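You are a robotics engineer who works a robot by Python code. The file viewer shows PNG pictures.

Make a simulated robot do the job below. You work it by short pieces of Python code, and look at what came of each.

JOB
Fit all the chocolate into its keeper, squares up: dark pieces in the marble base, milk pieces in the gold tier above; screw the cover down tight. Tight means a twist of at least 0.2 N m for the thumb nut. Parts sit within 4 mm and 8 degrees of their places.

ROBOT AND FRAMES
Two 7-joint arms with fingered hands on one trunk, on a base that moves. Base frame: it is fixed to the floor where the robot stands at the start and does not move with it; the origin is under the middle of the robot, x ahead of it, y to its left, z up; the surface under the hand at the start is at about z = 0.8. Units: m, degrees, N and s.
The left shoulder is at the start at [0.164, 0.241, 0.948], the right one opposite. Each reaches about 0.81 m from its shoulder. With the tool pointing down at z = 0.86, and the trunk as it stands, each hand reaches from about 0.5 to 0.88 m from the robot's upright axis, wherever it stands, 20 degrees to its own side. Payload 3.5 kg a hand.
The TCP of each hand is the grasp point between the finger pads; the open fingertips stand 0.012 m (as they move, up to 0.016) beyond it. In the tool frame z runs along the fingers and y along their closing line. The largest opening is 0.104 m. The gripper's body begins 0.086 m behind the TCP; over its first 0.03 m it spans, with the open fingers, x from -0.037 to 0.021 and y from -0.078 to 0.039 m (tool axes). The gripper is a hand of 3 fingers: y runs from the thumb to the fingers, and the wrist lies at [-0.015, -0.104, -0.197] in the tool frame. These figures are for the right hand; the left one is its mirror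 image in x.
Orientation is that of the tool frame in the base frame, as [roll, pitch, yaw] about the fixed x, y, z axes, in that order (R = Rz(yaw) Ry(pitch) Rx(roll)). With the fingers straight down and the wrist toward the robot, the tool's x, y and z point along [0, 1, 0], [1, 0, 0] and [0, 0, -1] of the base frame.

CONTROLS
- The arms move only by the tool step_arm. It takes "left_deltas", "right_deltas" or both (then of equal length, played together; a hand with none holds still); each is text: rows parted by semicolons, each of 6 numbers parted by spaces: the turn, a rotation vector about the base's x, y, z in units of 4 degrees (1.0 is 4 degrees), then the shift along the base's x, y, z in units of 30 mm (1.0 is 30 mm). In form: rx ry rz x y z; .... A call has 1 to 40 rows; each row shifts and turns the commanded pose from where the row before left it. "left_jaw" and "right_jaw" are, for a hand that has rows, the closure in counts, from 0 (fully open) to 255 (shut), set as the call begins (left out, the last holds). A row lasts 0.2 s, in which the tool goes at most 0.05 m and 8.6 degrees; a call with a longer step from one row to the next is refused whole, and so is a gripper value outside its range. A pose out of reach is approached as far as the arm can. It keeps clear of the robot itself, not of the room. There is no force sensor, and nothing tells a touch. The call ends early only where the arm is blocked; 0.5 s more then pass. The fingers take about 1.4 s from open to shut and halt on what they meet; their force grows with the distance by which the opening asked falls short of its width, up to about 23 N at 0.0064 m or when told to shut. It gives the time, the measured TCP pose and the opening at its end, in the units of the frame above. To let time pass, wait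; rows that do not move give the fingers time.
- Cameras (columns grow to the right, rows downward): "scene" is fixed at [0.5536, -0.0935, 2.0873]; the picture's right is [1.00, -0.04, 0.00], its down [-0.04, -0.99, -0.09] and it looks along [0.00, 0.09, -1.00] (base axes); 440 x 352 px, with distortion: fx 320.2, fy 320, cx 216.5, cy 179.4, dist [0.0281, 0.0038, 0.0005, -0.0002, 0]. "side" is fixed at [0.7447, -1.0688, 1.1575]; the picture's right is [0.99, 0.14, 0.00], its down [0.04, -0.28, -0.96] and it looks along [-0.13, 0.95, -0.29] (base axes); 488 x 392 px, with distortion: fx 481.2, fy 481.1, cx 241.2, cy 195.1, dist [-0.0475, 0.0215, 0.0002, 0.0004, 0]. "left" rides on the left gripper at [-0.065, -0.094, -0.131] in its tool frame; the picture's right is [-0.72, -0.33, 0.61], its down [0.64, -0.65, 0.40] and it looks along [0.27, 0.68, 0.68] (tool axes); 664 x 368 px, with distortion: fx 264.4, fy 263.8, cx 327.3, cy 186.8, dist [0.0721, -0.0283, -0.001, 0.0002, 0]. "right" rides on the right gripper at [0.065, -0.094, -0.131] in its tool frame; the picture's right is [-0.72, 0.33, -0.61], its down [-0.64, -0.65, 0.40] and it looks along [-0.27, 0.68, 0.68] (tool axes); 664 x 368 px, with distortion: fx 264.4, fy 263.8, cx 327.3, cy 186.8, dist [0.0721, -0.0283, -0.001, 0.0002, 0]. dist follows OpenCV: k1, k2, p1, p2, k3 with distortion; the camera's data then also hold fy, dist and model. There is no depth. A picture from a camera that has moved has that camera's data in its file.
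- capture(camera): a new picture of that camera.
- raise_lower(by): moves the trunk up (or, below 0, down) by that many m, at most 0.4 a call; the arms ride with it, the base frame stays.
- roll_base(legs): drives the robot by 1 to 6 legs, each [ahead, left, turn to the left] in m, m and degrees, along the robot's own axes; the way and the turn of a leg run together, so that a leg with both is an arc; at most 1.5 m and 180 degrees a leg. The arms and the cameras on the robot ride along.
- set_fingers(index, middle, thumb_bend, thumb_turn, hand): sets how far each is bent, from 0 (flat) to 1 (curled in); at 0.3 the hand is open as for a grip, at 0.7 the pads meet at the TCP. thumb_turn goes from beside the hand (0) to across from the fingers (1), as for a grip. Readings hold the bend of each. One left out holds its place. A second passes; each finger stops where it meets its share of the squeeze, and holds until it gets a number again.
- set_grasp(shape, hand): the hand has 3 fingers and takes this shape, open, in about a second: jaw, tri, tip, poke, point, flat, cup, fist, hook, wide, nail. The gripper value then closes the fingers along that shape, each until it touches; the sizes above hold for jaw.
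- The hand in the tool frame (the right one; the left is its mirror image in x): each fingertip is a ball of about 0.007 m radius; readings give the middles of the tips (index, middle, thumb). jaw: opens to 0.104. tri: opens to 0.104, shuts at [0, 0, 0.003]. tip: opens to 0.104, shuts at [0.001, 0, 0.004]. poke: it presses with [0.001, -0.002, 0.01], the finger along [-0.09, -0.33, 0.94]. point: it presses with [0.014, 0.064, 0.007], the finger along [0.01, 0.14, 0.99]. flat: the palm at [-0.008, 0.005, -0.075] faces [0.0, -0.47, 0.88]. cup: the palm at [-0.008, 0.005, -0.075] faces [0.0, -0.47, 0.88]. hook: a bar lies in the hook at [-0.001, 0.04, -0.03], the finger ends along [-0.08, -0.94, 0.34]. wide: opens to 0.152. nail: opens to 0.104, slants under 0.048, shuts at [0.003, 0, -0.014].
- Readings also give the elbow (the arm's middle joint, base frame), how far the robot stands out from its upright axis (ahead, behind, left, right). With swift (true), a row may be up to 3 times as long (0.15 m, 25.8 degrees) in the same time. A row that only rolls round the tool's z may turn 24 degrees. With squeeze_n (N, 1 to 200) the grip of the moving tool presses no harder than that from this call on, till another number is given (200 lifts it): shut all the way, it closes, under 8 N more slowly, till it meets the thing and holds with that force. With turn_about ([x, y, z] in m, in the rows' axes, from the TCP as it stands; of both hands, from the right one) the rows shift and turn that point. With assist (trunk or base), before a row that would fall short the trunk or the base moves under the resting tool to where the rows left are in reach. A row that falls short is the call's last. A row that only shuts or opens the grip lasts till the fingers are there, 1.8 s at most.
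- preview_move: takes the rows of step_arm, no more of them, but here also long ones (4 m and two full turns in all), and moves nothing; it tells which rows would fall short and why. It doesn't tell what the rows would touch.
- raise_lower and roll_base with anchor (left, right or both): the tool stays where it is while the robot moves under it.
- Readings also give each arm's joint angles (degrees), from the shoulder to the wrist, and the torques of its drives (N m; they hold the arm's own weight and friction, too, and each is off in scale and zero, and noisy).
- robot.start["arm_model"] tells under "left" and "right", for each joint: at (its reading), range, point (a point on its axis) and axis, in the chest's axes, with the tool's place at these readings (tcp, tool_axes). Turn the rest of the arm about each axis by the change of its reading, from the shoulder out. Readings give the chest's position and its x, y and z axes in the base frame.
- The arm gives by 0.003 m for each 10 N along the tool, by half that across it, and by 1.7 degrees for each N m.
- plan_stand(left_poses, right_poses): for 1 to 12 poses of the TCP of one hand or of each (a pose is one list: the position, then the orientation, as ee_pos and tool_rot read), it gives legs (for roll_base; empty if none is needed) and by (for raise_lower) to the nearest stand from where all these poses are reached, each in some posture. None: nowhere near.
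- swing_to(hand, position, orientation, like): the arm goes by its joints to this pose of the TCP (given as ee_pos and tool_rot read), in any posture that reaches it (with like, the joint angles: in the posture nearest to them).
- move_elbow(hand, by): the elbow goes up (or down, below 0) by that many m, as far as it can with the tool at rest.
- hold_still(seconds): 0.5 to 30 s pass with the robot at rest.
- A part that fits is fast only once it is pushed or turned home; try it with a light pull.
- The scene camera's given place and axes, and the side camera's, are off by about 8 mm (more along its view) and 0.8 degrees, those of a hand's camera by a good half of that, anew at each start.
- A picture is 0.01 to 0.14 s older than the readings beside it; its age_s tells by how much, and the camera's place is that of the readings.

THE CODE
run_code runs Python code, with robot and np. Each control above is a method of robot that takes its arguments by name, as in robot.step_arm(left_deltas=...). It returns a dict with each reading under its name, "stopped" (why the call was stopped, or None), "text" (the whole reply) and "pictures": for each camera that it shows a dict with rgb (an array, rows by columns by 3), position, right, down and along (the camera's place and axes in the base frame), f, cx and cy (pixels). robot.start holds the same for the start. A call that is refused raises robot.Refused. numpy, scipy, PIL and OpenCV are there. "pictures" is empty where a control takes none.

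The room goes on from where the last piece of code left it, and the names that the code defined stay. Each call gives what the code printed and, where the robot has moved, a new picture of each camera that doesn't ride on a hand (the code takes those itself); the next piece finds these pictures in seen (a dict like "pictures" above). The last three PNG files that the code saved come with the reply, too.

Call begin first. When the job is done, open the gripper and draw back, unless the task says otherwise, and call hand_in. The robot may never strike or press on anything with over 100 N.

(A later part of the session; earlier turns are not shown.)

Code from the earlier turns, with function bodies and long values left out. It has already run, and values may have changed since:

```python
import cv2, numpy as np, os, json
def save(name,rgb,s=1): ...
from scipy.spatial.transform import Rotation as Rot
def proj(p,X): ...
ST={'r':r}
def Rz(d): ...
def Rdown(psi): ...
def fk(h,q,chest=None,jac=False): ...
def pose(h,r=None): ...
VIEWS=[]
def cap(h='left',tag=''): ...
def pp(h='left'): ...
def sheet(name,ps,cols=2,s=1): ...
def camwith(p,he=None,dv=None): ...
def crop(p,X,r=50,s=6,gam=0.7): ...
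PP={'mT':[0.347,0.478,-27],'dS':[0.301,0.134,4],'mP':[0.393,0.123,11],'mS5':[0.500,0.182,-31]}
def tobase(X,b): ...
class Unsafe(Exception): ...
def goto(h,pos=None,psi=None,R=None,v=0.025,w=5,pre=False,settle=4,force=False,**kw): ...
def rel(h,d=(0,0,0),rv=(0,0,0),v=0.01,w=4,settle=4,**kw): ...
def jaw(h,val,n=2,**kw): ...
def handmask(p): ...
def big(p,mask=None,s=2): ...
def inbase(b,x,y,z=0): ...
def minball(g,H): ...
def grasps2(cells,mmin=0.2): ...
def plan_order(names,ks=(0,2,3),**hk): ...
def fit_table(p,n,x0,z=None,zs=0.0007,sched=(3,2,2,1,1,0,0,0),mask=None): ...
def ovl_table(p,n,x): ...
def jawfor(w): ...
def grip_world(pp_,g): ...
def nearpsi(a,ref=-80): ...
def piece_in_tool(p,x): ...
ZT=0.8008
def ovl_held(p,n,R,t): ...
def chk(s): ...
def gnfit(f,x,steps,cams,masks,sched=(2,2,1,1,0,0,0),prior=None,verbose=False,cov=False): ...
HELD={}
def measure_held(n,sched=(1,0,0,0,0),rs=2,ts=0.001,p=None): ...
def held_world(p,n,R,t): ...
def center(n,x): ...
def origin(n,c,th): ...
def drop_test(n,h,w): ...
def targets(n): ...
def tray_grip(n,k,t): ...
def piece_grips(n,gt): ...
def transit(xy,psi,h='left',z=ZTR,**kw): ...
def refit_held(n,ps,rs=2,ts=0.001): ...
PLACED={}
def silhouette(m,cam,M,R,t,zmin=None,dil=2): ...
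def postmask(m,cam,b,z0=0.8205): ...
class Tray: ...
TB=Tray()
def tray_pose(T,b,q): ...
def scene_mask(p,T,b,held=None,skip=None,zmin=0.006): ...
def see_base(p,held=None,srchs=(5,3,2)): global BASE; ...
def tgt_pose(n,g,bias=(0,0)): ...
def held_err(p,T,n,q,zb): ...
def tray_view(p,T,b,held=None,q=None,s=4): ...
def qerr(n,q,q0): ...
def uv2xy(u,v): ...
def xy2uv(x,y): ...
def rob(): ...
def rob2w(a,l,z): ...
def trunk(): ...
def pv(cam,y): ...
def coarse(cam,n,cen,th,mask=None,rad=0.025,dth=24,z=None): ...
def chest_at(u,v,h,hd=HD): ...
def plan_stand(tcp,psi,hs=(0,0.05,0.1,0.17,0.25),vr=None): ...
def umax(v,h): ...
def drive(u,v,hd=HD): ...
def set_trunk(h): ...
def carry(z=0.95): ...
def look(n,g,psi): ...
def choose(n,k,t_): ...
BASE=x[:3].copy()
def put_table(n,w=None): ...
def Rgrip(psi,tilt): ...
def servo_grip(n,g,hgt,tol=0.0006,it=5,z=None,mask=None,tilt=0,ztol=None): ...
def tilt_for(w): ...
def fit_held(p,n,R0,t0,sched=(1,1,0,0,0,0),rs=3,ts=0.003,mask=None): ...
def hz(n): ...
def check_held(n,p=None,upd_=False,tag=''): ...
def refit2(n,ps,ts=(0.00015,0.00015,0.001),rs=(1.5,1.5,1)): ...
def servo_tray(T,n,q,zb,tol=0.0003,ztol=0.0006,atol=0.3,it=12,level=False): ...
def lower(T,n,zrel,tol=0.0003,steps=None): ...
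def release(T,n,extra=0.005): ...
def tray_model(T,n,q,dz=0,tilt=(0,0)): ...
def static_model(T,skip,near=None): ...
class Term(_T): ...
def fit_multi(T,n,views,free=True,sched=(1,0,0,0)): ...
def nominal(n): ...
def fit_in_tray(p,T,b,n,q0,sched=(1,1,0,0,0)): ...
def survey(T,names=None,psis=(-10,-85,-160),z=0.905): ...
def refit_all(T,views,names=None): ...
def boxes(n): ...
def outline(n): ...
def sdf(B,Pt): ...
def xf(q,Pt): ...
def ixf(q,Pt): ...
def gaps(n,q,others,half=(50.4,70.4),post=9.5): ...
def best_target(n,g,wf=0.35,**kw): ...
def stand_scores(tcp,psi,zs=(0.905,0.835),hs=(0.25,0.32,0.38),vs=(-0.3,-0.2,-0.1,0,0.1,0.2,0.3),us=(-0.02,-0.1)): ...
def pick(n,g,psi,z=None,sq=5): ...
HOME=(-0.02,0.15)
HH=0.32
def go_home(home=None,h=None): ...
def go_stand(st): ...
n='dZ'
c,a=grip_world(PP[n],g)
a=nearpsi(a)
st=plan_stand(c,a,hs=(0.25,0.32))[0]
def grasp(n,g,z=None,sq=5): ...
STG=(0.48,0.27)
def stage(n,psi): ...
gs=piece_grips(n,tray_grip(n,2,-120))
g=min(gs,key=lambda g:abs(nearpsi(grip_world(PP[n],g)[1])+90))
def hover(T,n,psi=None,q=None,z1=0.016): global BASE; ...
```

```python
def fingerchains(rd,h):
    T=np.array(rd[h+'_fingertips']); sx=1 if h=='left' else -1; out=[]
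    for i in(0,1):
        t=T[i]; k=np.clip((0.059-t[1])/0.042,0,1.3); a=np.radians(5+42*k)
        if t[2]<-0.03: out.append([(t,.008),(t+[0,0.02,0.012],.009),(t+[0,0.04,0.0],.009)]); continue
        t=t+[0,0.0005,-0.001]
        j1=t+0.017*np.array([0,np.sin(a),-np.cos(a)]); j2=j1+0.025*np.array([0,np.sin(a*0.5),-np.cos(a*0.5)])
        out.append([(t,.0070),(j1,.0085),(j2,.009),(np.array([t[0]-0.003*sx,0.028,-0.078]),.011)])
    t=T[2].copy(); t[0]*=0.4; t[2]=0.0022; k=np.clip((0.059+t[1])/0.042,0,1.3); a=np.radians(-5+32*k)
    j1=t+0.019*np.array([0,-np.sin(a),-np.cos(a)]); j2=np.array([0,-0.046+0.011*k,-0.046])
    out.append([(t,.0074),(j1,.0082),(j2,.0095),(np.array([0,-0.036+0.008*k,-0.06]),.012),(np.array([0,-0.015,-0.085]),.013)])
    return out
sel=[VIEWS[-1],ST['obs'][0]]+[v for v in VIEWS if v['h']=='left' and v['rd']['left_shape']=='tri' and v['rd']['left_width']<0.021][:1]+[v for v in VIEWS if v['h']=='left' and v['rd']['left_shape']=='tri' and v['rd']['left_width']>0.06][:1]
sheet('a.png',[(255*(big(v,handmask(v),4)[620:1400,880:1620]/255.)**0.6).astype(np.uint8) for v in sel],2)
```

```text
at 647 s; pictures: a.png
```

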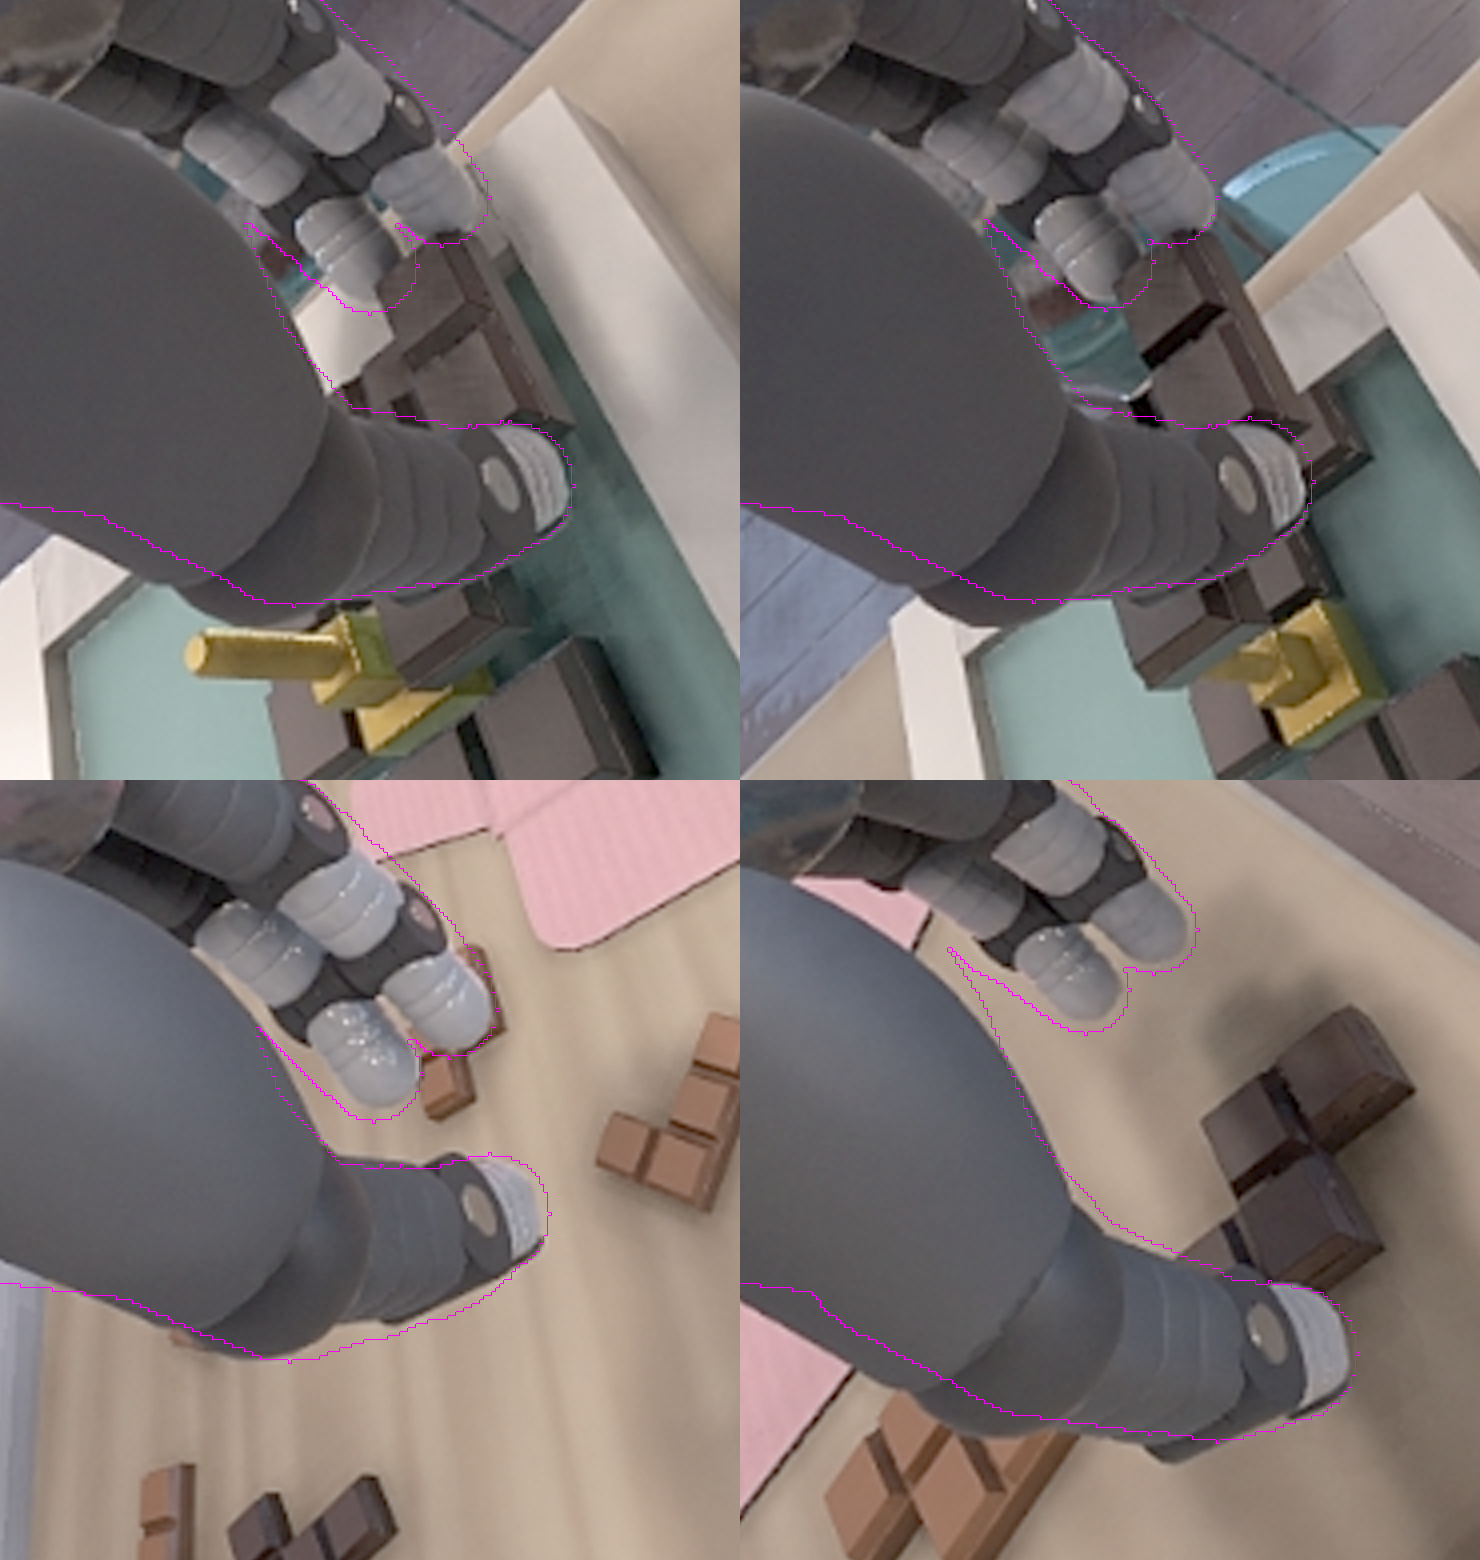

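```python
TY=[-v['rd']['left_fingertips'][2][1] for v in (sel[2],sel[0],sel[3])]; print(TY)
TP_=np.array([[(150,150),(260,245),(330,375),(420,383),(455,372),(500,378),(540,420),(545,465),(500,500),(400,545),(340,548),(290,578),(230,572),(170,545),(0,495)],
[(150,160),(260,270),(335,405),(460,432),(495,422),(545,432),(570,480),(565,520),(500,565),(415,605),(340,603),(290,622),(220,620),(150,580),(0,505)],
[(150,150),(270,300),(335,425),(470,490),(510,486),(580,515),(608,570),(605,615),(540,645),(435,683),(340,655),(270,657),(220,643),(150,595),(0,515)]],float)
TP_=(TP_+[880,620])/4
_hm=handmask
def handmask(p):
    rd=p['rd']; h=p['h']; T=np.array(rd[h+'_fingertips']); y=-T[2,1]
    if h!='left' or y>0.048 or rd['left_shape'] not in('tri','jaw','tip'): return cv2.dilate(_hm(p),np.ones((9,9),np.uint8))
    m=np.zeros((368,664),np.uint8); cam=camwith(p)
    body=np.array([(0,300),(280,258),(410,228),(480,240),(500,330),(520,390),(445,560),(380,540),(330,620),(180,736),(0,736)])/2
    cv2.fillPoly(m,[body.astype(np.int32)],1)
    i=0 if y<TY[1] else 1; s=(y-TY[i])/(TY[i+1]-TY[i]); poly=TP_[i]*(1-s)+TP_[i+1]*s
    o=np.zeros_like(m); cv2.fillPoly(o,[np.round(poly).astype(np.int32)],1); m|=cv2.dilate(o,cv2.getStructuringElement(cv2.MORPH_ELLIPSE,(7,7)))
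    for ch in fingerchains(rd,h)[:2]:
        for (a,ra),(b,rb) in zip(ch[:-1],ch[1:]):
            for s in np.linspace(0,1,8):
                X=cam['TP']+cam['TR']@(np.array(a)*(1-s)+np.array(b)*s); u=proj(cam,X); d=np.linalg.norm(X-cam['position']); z=(X-cam['position'])@cam['along']
                cv2.circle(m,(int(round(u[0])),int(round(u[1]))),int(np.ceil((ra*(1-s)+rb*s)*cam['f']*d/z/z+1.5)),1,-1)
    return m
i0=[i for i,v in enumerate(VIEWS) if v is ST['obs'][0]][0]
for p in VIEWS[i0-3:i0]+ST['obs']:
    _,R,t_,e,d=measure_held(n,sched=(1,0,0,0,0),rs=(1.5,1.5,1.5),ts=(0.0003,0.0003,0.0005),p=p); print((d[:3]*1000).round(2),d[3:].round(1),round(e,1))
sheet('a.png',[ovl_held(p,n,*HELD[n]) for p in VIEWS[i0-1:i0]+ST['obs']],4)
```

```text
[0.018, 0.0264, 0.0398]
[ 0.01  0.06 -0.07] [-0.1  0.3 -0.1] 4.8
[-0.14 -0.09 -0.28] [-0.1 -0.2  0. ] 5.0
[-0.1  -0.11 -0.15] [-0.1  0.2 -0. ] 5.2
[ 0.34 -0.42 -0.11] [-0.9 -1.3  1. ] 9.1
[ 0.47 -0.34  0.07] [-0.7 -1.   0.9] 9.0
[ 0.22 -0.45  0.17] [-0.8 -0.1  0.6] 6.2
at 647 s; pictures: a.png
```

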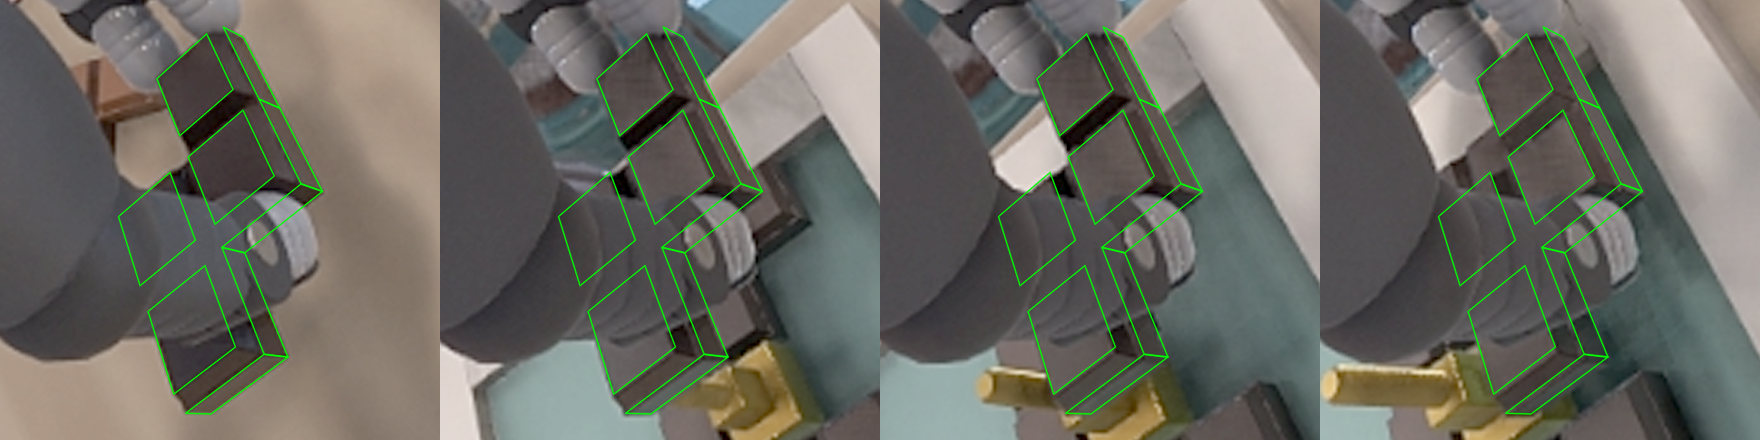

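```python
refit2(n,ST['obs'],ts=(0.0004,0.0004,0.0004),rs=(1,1,1.5))
def lower(T,n,zrel,tol=0.0002,steps=None):
    q=ST['q']
    for zb in (steps or ([0.0125] if zrel<0.009 else [])+([0.007] if zrel<0.004 else [])):
        servo_tray(T,n,q,zb,tol=0.0004,ztol=0.001,it=5)
    p,b=servo_tray(T,n,q,zrel,tol=tol,ztol=0.0005,it=20); check_held(n,p); print(ST['r']['left_joint torques'])
    ST['tv']=tray_view(p,T,b,n,s=3); save('t.png',ST['tv'])
lower(TB,n,0.0058); save('a.png',ovl_held(VIEWS[-1],n,*HELD[n]))
```

```text
refit [ 0.41 -0.39 -0.  ] [-0.8 -0.8  0.8] 8.5 centre [ 10.14 -10.54  11.81] tilt [ 1.1 -2.7]
tray servo z=12.5 1 [-0.24 -0.17 -0.09] 0.29 tilt [ 0.7 -1.4]
tray servo z=5.8 14 [-0.22 -0.34 -0.12] -0.14 tilt [ 1.4 -1.6]
in hand  [-0.05  0.01  0.72] [-1.6  0.9 -0.3] 7.5 0.0345
[12.61, 1.33, 4.8, 1.06, -0.17, 0.5, -0.02]
at 660 s; pictures: scene, side, t.png, a.png
```

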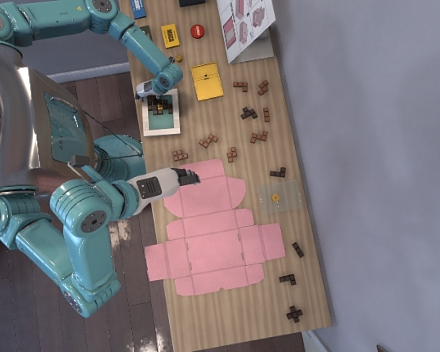

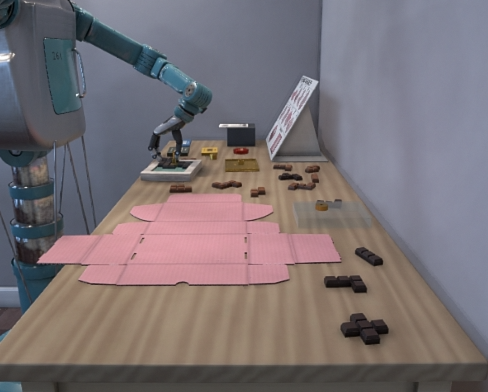

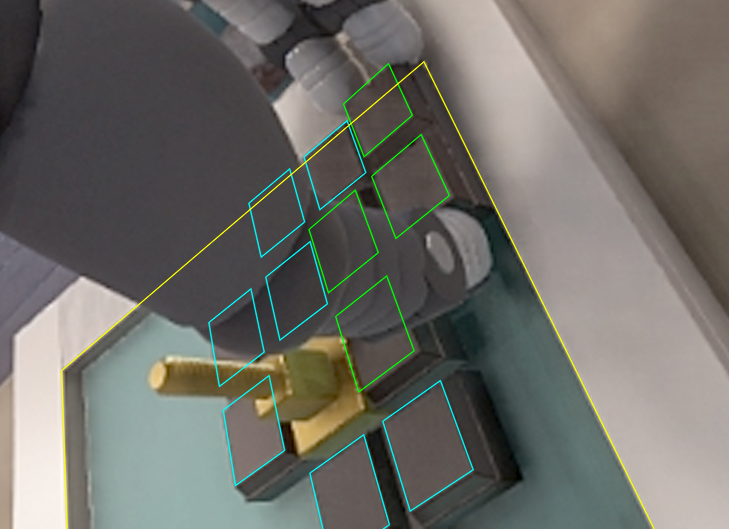

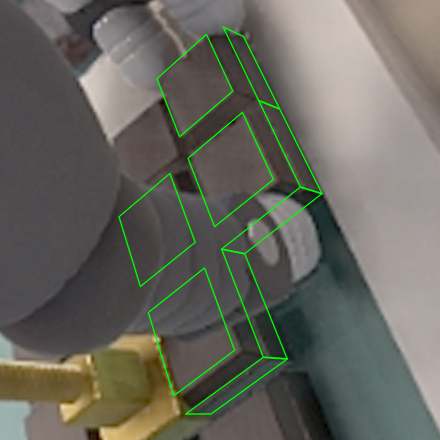

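```python
def release(T,n,extra=0.005):
    q=ST['q']; g=ST['g']
    jaw('left',jawfor(g['w']/1000+extra),5); PLACED[n]=q.copy()
    p=cap(); b=T.see(p); x,e=fit_in_tray(p,T,b,n,q); print('released',qerr(n,x,q),round(e,1)); ST['tv2']=tray_view(p,T,b,s=3)
    rel('left',(0,0,0.012),v=0.004,settle=1); rel('left',(0,0,0.058),v=0.015,settle=1)
release(TB,n); survey(TB,['dZ','dW'])
```

```text
released [ 1.14  0.05 -0.04] 6.5
dZ xy,deg [ 1.15  0.23 -0.45] z -0.38 tilt [-0.4  0.2] 9.6
dW xy,deg [-0.56 -0.12  0.03] z 0.12 tilt [-0.5  0.1] 9.1
at 675 s; pictures: scene, side, s.png
```

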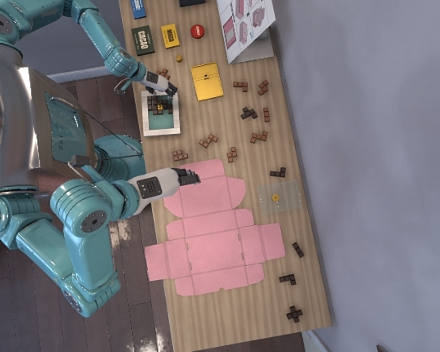

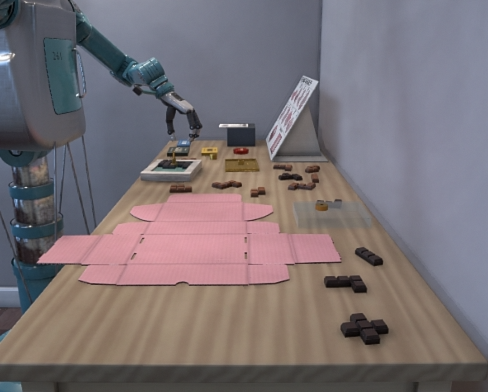

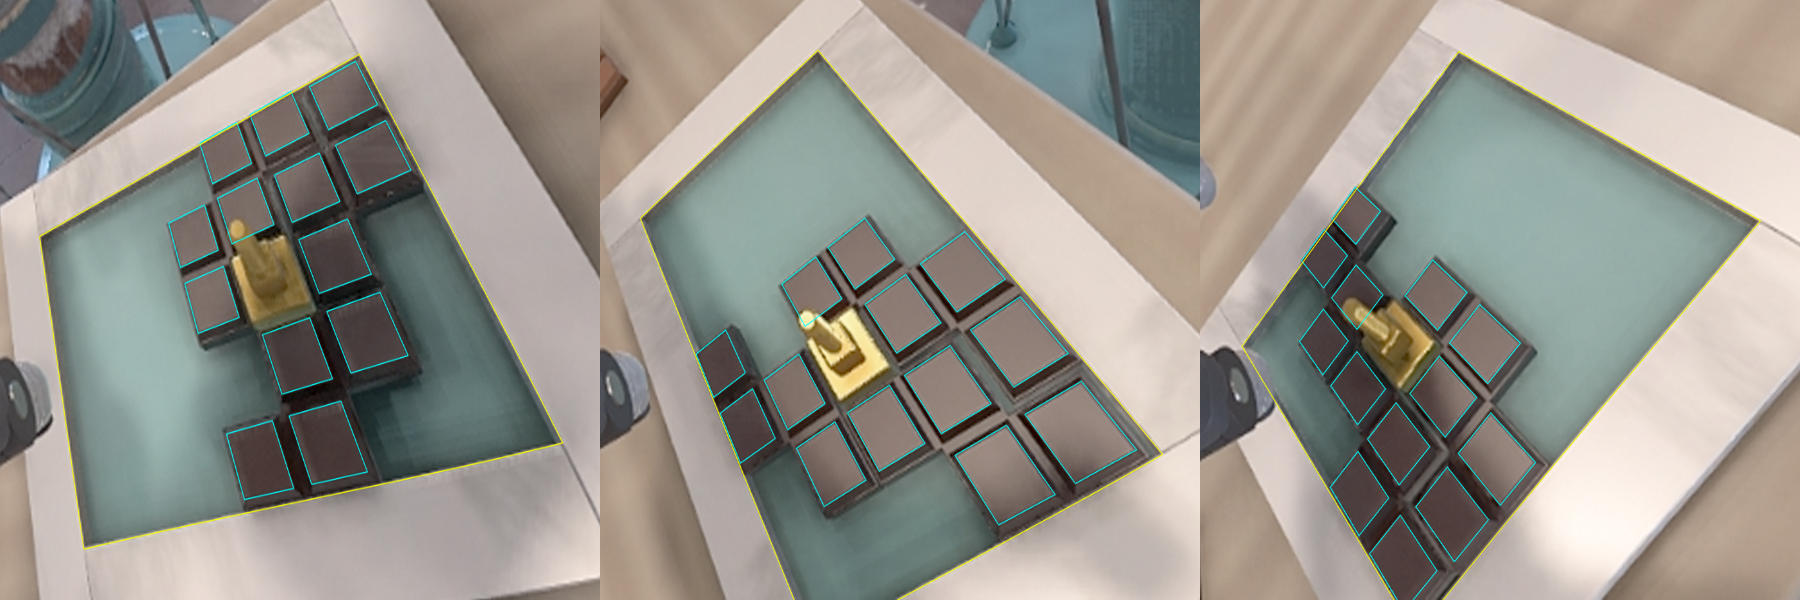

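```python
THUMB=np.array([0,-0.0594,0.0024])
def servo_point(T,pt,X,R,tol=0.0005,it=4,v=0.006):
    # bring tool point pt to tray point X (tray frame, z above the floor)
    for k in range(it):
        p=cap(); b=T.see(p); cm=camwith(p); d=inbase(b,X[0],X[1],T.zf+b[3]+X[2])-(cm['TP']+cm['TR']@pt)
        if np.abs(d).max()<tol or k==it-1: break
        if np.linalg.norm(d[:2])>0.012: raise Unsafe('servo %s'%d)
        rel('left',d,v=v,settle=3)
    print('point',k,(d*1000).round(1)); return p,b
def push(T,face,dirn,travel,psi,tilt=-10,zc=0.0095,back=0.002):
    # face: point on the piece's side (tray frame, m); the thumb starts 'back' clear of it and goes 'travel' beyond first touch
    b=np.r_[BASE if T is TB else T.pose,0]; dirn=np.array(dirn,float); R=Rgrip(psi,tilt); X=np.r_[np.array(face)-dirn*(0.008+back),zc]
    tcp=inbase(b,X[0],X[1],0)-R@THUMB
    if pose('left')[0][2]<0.9: rel('left',(0,0,0.905-pose('left')[0][2]),v=0.015,settle=1)
    goto('left',(tcp[0],tcp[1],0.915+(T.zf-TB.zf)*0),psi,R,left_jaw=0,squeeze_n=5)
    servo_point(T,THUMB,X+[0,0,0.03],R,tol=0.002,it=2,v=0.015); servo_point(T,THUMB,X+[0,0,0.012],R,tol=0.0007,it=3)
    p,b=servo_point(T,THUMB,X,R,tol=0.0006,it=3); tq=np.array(ST['r']['left_joint torques'])
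    dw=Rz(b[2])@np.r_[dirn,0]; rel('left',dw*(back+travel),v=0.0007); print('dtorque',(np.array(ST['r']['left_joint torques'])-tq).round(2))
    p=cap(); save('t.png',tray_view(p,T,T.see(p),s=3))
    rel('left',-dw*0.0025,v=0.002,settle=2); rel('left',(0,0,0.012),v=0.005,settle=1); rel('left',(0,0,0.06),v=0.015,settle=1)
push(TB,(-0.0105+0.0012,0.060),(-1,0),0.0035,-88)
survey(TB)
```

```text
point 1 [ 0.3 -0.1 -0.9]
point 2 [-0.8 -0.4 -0.2]
point 2 [0.1 0.9 0.6]
dtorque [ 0.15 -0.68  0.24 -0.03 -0.04 -0.05  0.01]
dS xy,deg [0.72 0.26 0.04] z -0.19 tilt [0.6 0.3] 7.4
dW xy,deg [-0.52 -0.12  0.09] z 0.02 tilt [-0.1 -0.4] 9.2
dZ xy,deg [ 0.95  0.25 -0.26] z -0.21 tilt [-0.4 -0.2] 8.7
at 717 s; pictures: scene, side, t.png, s.png
```

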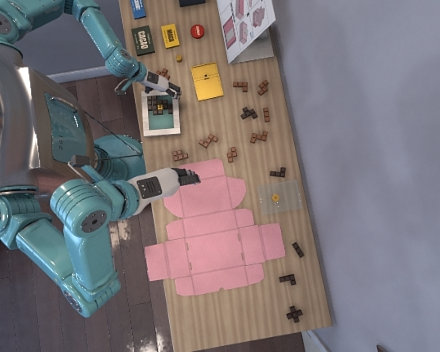

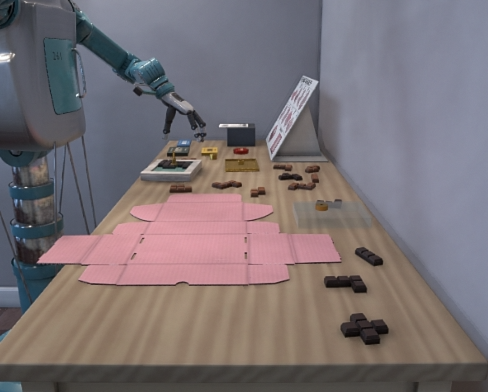

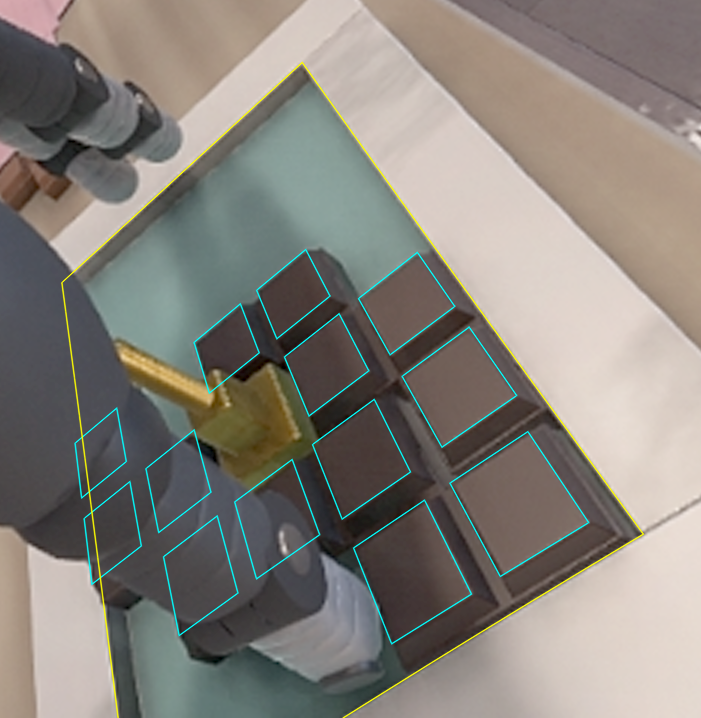

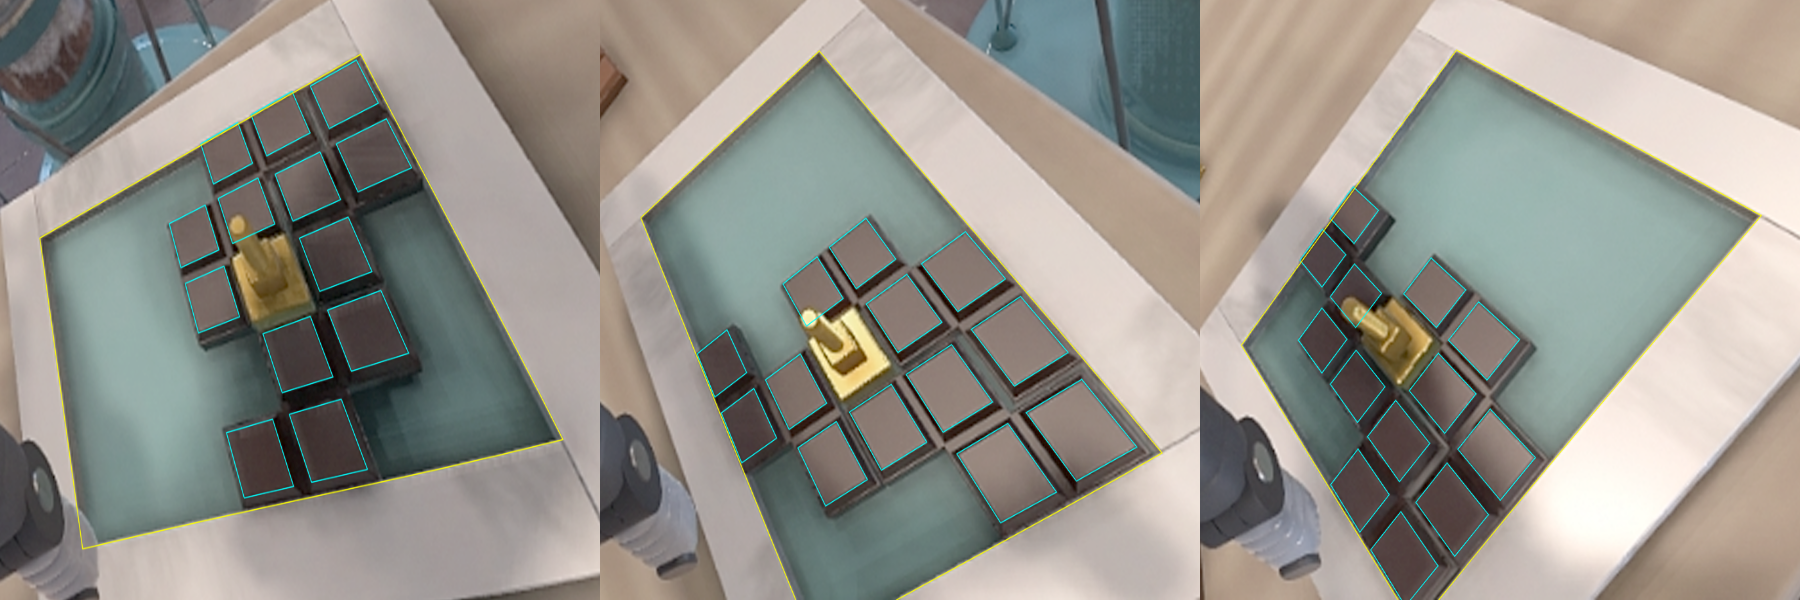

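```python
def push(T,n,face,dirn,goal,psi,tilt=-10,zc=0.009,back=0.001,maxt=0.009):
    # goal: wanted offset (mm) of piece n from its nominal place along dirn
    b=np.r_[BASE if T is TB else T.pose,0]; dirn=np.array(dirn,float); R=Rgrip(psi,tilt); X=np.r_[np.array(face)-dirn*(0.008+back),zc]
    tcp=inbase(b,X[0],X[1],0)-R@THUMB
    if pose('left')[0][2]<0.9: rel('left',(0,0,0.905-pose('left')[0][2]),v=0.015,settle=1)
    goto('left',(tcp[0],tcp[1],0.915),psi,R,left_jaw=0,squeeze_n=5)
    servo_point(T,THUMB,X+[0,0,0.03],R,tol=0.002,it=2,v=0.015); servo_point(T,THUMB,X+[0,0,0.012],R,tol=0.0007,it=3)
    p,b=servo_point(T,THUMB,X,R,tol=0.0006,it=3); tq=np.array(ST['r']['left_joint torques'])
    x,e=fit_multi(T,n,[(p,b)],False,(0,0,0)); s0=qerr(n,x,nominal(n))[:2]@dirn; bias=s0-qerr(n,PLACED[n],nominal(n))[:2]@dirn; PLACED[n]=x
    dw=Rz(b[2])@np.r_[dirn,0]; tot=0.002; rel('left',dw*0.002,v=0.001,settle=2); hist=[s0]
    while tot<maxt:
        rel('left',dw*0.001,v=0.0005,settle=3); tot+=0.001
        p=cap(); b=T.see(p); x,e=fit_multi(T,n,[(p,b)],False,(1,0,0)); PLACED[n]=x; s=qerr(n,x,nominal(n))[:2]@dirn; hist.append(s)
        print('%.0f'%(tot*1000),qerr(n,x,nominal(n)),(np.array(ST['r']['left_joint torques'])-tq).round(2)[3:6])
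        if s-bias>=goal or(len(hist)>3 and hist[-1]-hist[0]>0.5 and hist[-1]-hist[-3]<0.3): break
    rel('left',-dw*0.003,v=0.002,settle=2); rel('left',(0,0,0.012),v=0.005,settle=1); rel('left',(0,0,0.06),v=0.015,settle=1)
push(TB,'dZ',(-0.0105+0.001,0.060),(-1,0),0.7,-88)
survey(TB,['dZ'],psis=(-60,-150))
```

```text
point 1 [ 0.2 -1.7  0.4]
point 1 [-0.3  0.6 -0.4]
point 2 [-0.5  0.6  0.3]
3 [ 0.95  0.5  -0.06] [-0.23 -0.03  0.  ]
4 [ 0.96  0.51 -0.04] [-0.12  0.    0.02]
5 [0.92 0.64 0.66] [-0.12  0.06 -0.11]
6 [0.8  0.34 0.49] [ 0.11  0.13 -0.13]
7 [0.69 0.07 0.76] [ 0.36  0.4  -0.41]
8 [ 0.32 -0.02  0.84] [ 0.69  0.59 -0.58]
9 [-0.24  0.14  0.99] [ 0.66  0.45 -0.74]
dZ xy,deg [ 0.26 -0.02  0.91] z -0.13 tilt [0.2 2. ] 12.3
at 769 s; pictures: scene, side, s.png
```

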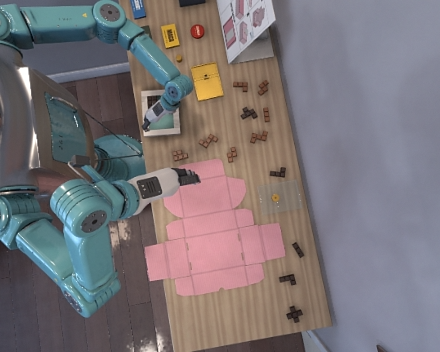

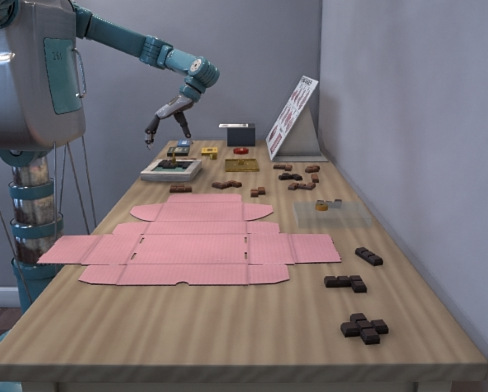

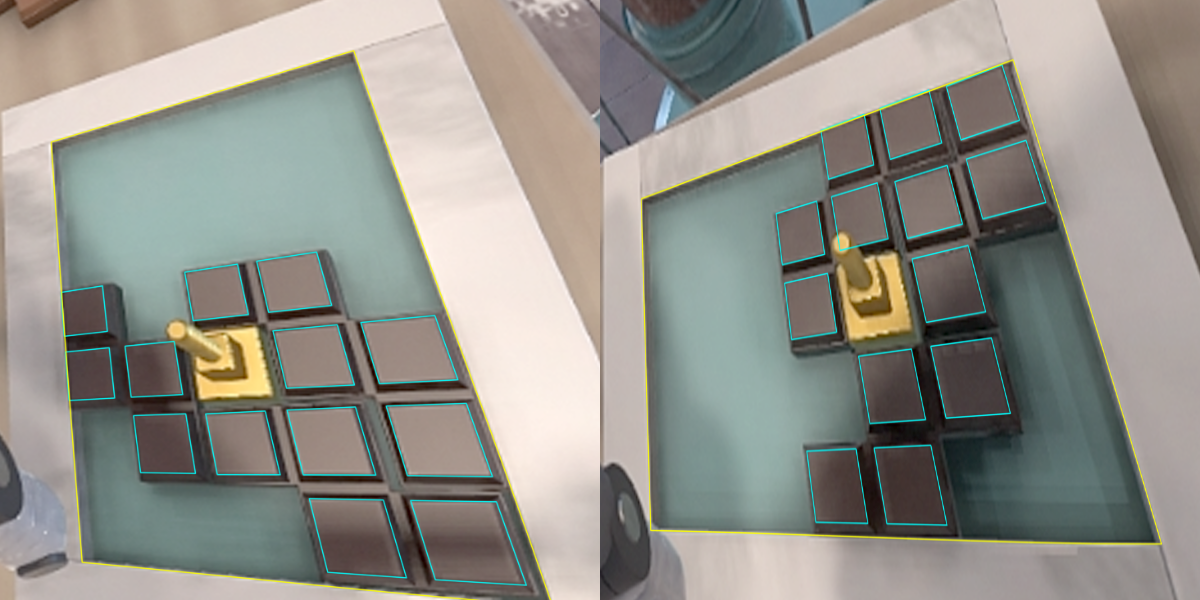

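```python
survey(TB,psis=(-30,-90,-160)); print([b for p,b in ST['views']],BASE)
refit_all(TB,ST['views'],['dZ'])
def tray_ortho(p,T,b,z=0.0113,res=0.00018):
    cam=camwith(p); xs=np.arange(-0.062,0.062,res); ys=np.arange(0.082,-0.082,-res); X,Y=np.meshgrid(xs,ys)
    W=np.stack([X,Y,X*0+T.zf+b[3]+z],-1)@Rz(b[2]).T+[b[0],b[1],0]; uv=proj(cam,W).astype(np.float32)
    o=cv2.remap(np.ascontiguousarray(p['rgb']),uv[...,0],uv[...,1],cv2.INTER_CUBIC); o=(255*(o/255.)**0.6).astype(np.uint8)
    for i in range(5):
        for j in range(7):
            c=np.array([(i-2)*0.02,(j-3)*0.02]); q=c+np.array([(-1,-1),(1,-1),(1,1),(-1,1)])*0.00745
            for a in q: cv2.circle(o,(int(round((a[0]+0.062)/res)),int(round((0.082-a[1])/res))),2,(0,255,0),-1)
    return o
sheet('t.png',[tray_ortho(p,TB,b) for p,b in ST['views']],3)
```

```text
dS xy,deg [0.71 0.22 0.05] z -0.09 tilt [0.6 0.6] 7.7
dW xy,deg [-0.51 -0.13  0.13] z 0.24 tilt [ 0.1 -0. ] 9.3
dZ xy,deg [ 0.78 -0.13  1.05] z -0.03 tilt [-0.3 -0.1] 8.8
[array([0.3342, 0.3121, 2.191 , 0.0007]), array([ 0.3345,  0.3109,  2.1176, -0.    ]), array([ 0.334 ,  0.3121,  2.1504, -0.0001])] [0.3337 0.3102 2.0745]
dZ xy,deg [ 0.86 -0.1   1.04] z 0.05 tilt [-0.  -0.5] 8.7
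at 784 s; pictures: scene, side, s.png
```

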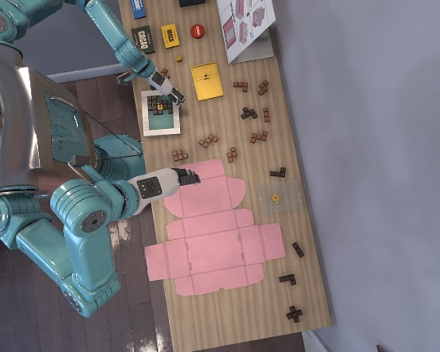

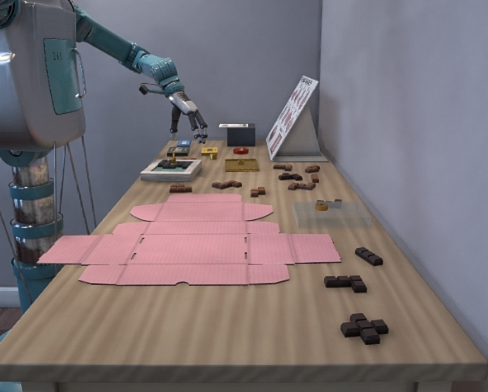

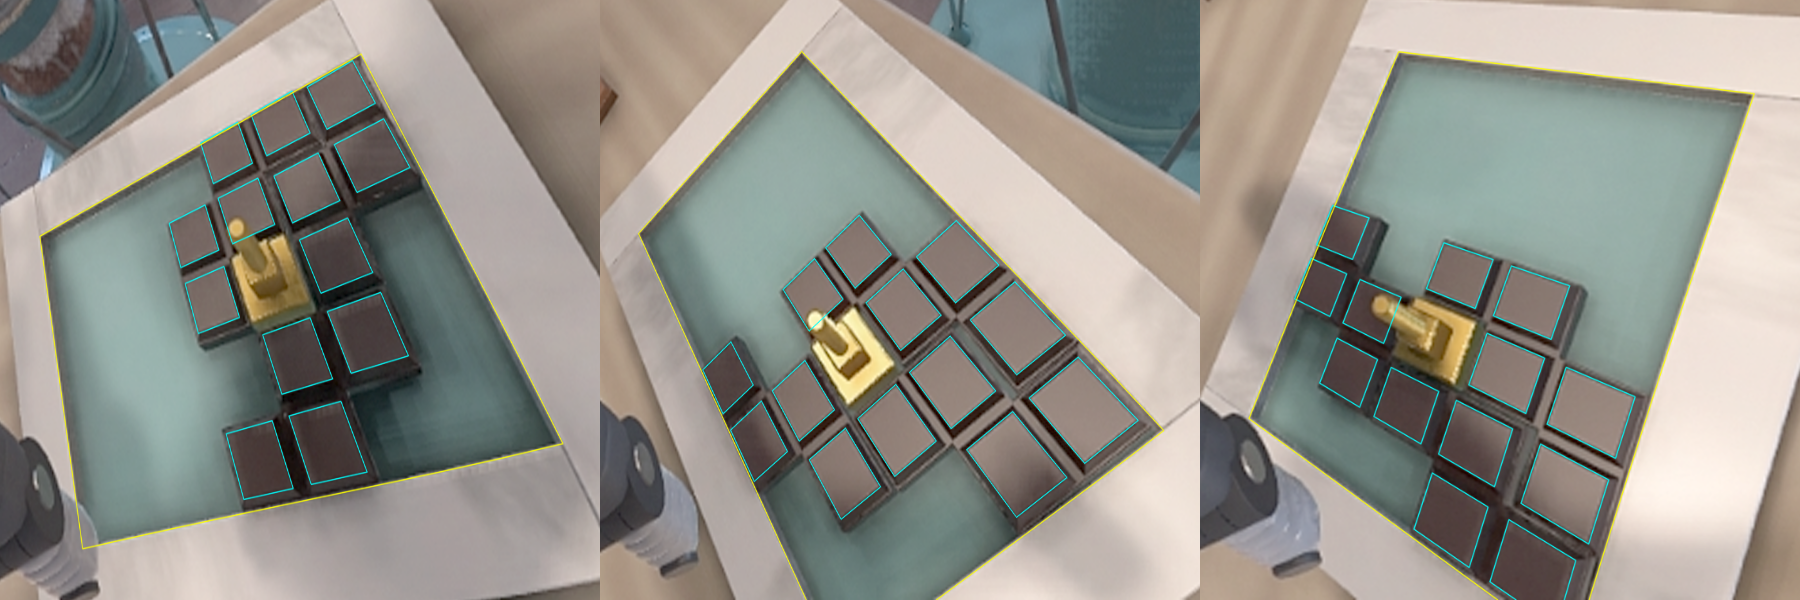

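```python
def force_at(rd0,rd,pt,h='left'):
    ch=(np.array(rd['chest position']),np.array(rd['chest axes']).T); p,R,J,pts=fk(h,rd[h+'_joint angles'],ch,True)
    X=p+R@pt; ax=J[3:].T; Jp=np.cross(ax,X-pts); dt=np.array(rd[h+'_joint torques'])-np.array(rd0[h+'_joint torques'])
    w=1/np.array([0.6,0.6,0.4,0.3,0.06,0.06,0.04]); return np.linalg.lstsq(Jp*w[:,None],dt*w,rcond=None)[0]
vs=VIEWS[-13:-5]
for v in vs:
    b=TB.see(v); cm=camwith(v); print(force_at(vs[0]['rd'],v['rd'],THUMB).round(1),((tobase(cm['TP']+cm['TR']@THUMB,b)-[0,0,TB.zf+b[3]])*1000).round(1),v['rd']['left_fingertips'][2],v['rd']['left_tool_rot'])
sheet('a.png',[crop(camwith(v),inbase(BASE,-0.015,0.05,0.83),65,5) for v in (vs[0],vs[3],vs[5],vs[7])])
```

```text
[0. 0. 0.] [-0.  59.4  8.7] [-0.0003, -0.0594, 0.0026] [170.3, -0.3, 1.9]
[ 0.  -0.2 -1. ] [-2.4 59.6  8.9] [-0.0003, -0.0594, 0.0026] [170.3, -0.3, 1.9]
[-0.1 -0.2 -0.5] [-2.4 59.5  8.9] [-0.0003, -0.0594, 0.0026] [170.3, -0.3, 1.9]
[-0.5  0.1 -0.3] [-4.4 60.6  9.2] [-0.0003, -0.0594, 0.0026] [170.3, -0.3, 1.9]
[-0.7 -0.5 -0.8] [-5.3 59.5  9.1] [-0.0003, -0.0594, 0.0026] [170.2, -0.2, 1.8]
[-2.4 -1.7 -2.6] [-5.8 60.2  9.5] [-0.0001, -0.0546, 0.0023] [170.3, -0.4, 1.8]
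[-3.4 -1.4 -0.7] [-6.2 59.7  9.4] [-0.0005, -0.0545, 0.0005] [170.3, -0.5, 1.7]
[-4.  -1.3 -3. ] [-6.9 60.7  9.5] [-0.0005, -0.0545, 0.0005] [170.1, -0.4, 1.7]
at 784 s; pictures: a.png
```

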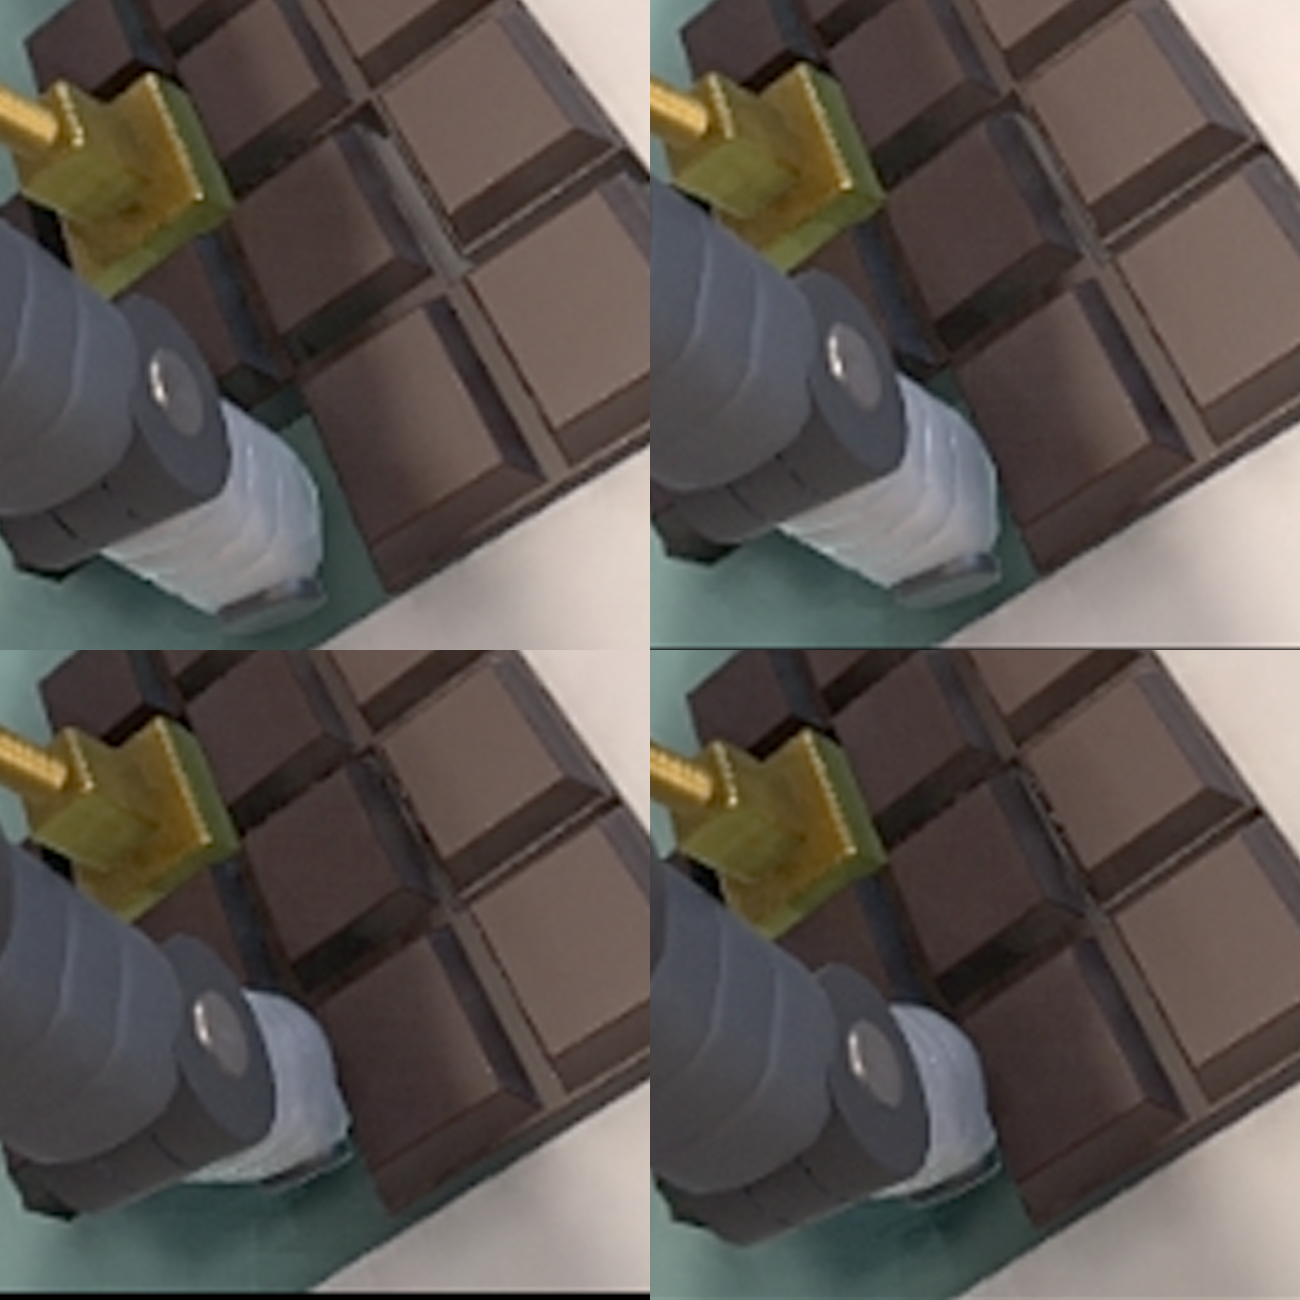

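```python
def push(T,n,face,dirn,goal,tilt=0,w=0.082,zc=0.009,back=0.001,maxt=0.009,psi=None):
    b=np.r_[BASE if T is TB else T.pose,0]; dirn=np.array(dirn,float); psi=nearpsi(b[2]+np.degrees(np.arctan2(dirn[1],dirn[0])),-60)
    R=Rgrip(psi,tilt); X=np.r_[np.array(face)-dirn*(0.008+back),zc]; TH=np.array([0,-w/2-0.0078,0.0026])
    tcp=inbase(b,X[0],X[1],0)-R@TH
    if pose('left')[0][2]<0.9: rel('left',(0,0,0.905-pose('left')[0][2]),v=0.015,settle=1)
    goto('left',(tcp[0],tcp[1],0.905),psi,R,left_jaw=jawfor(w),squeeze_n=5)
    servo_point(T,TH,X+[0,0,0.03],R,tol=0.002,it=2,v=0.015); servo_point(T,TH,X+[0,0,0.012],R,tol=0.0007,it=3)
    p,b=servo_point(T,TH,X,R,tol=0.0006,it=3); rd0=p['rd']
    x,e=fit_multi(T,n,[(p,b)],False,(0,0,0)); s0=qerr(n,x,nominal(n))[:2]@dirn; bias=s0-qerr(n,PLACED[n],nominal(n))[:2]@dirn; PLACED[n]=x
    dw=Rz(b[2])@np.r_[dirn,0]; tot=0.001; rel('left',dw*0.001,v=0.001,settle=1); hist=[s0]
    while tot<maxt:
        rel('left',dw*0.001,v=0.0005,settle=3); tot+=0.001
        p=cap(); b=T.see(p); x,e=fit_multi(T,n,[(p,b)],False,(1,0,0)); PLACED[n]=x; s=qerr(n,x,nominal(n))[:2]@dirn; hist.append(s); F=force_at(rd0,p['rd'],TH)
        print('%.0f'%(tot*1000),qerr(n,x,nominal(n)),F.round(1),p['rd']['left_fingertips'][2])
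        if s-bias>=goal or F@dw>2.5: break
    rel('left',-dw*0.003,v=0.002,settle=2); rel('left',(0,0,0.012),v=0.005,settle=1); rel('left',(0,0,0.06),v=0.015,settle=1)
push(TB,'dZ',(-0.0105+0.0007,0.0605),(-1,0),0.6)
survey(TB,['dZ'],psis=(-30,-90,-160))
```

```text
point 1 [1.1 0.8 1.6]
point 2 [-0.3 -0.3 -0.5]
point 2 [ 0.8 -0.2  0. ]
2 [ 0.05 -0.4   1.39] [-0.6 -0.2 -0.3] [0.0005, -0.0491, 0.0033]
3 [-0.52 -0.97  0.25] [-1.3 -0.   0.1] [0.0005, -0.0491, 0.0033]
4 [-0.37 -0.11  0.53] [-2.6  0.  -1.8] [0.0005, -0.0491, 0.0033]
dZ xy,deg [-0.47 -0.38  0.4 ] z -0.19 tilt [-0.3 -0.5] 8.8
at 816 s; pictures: scene, side, s.png
```

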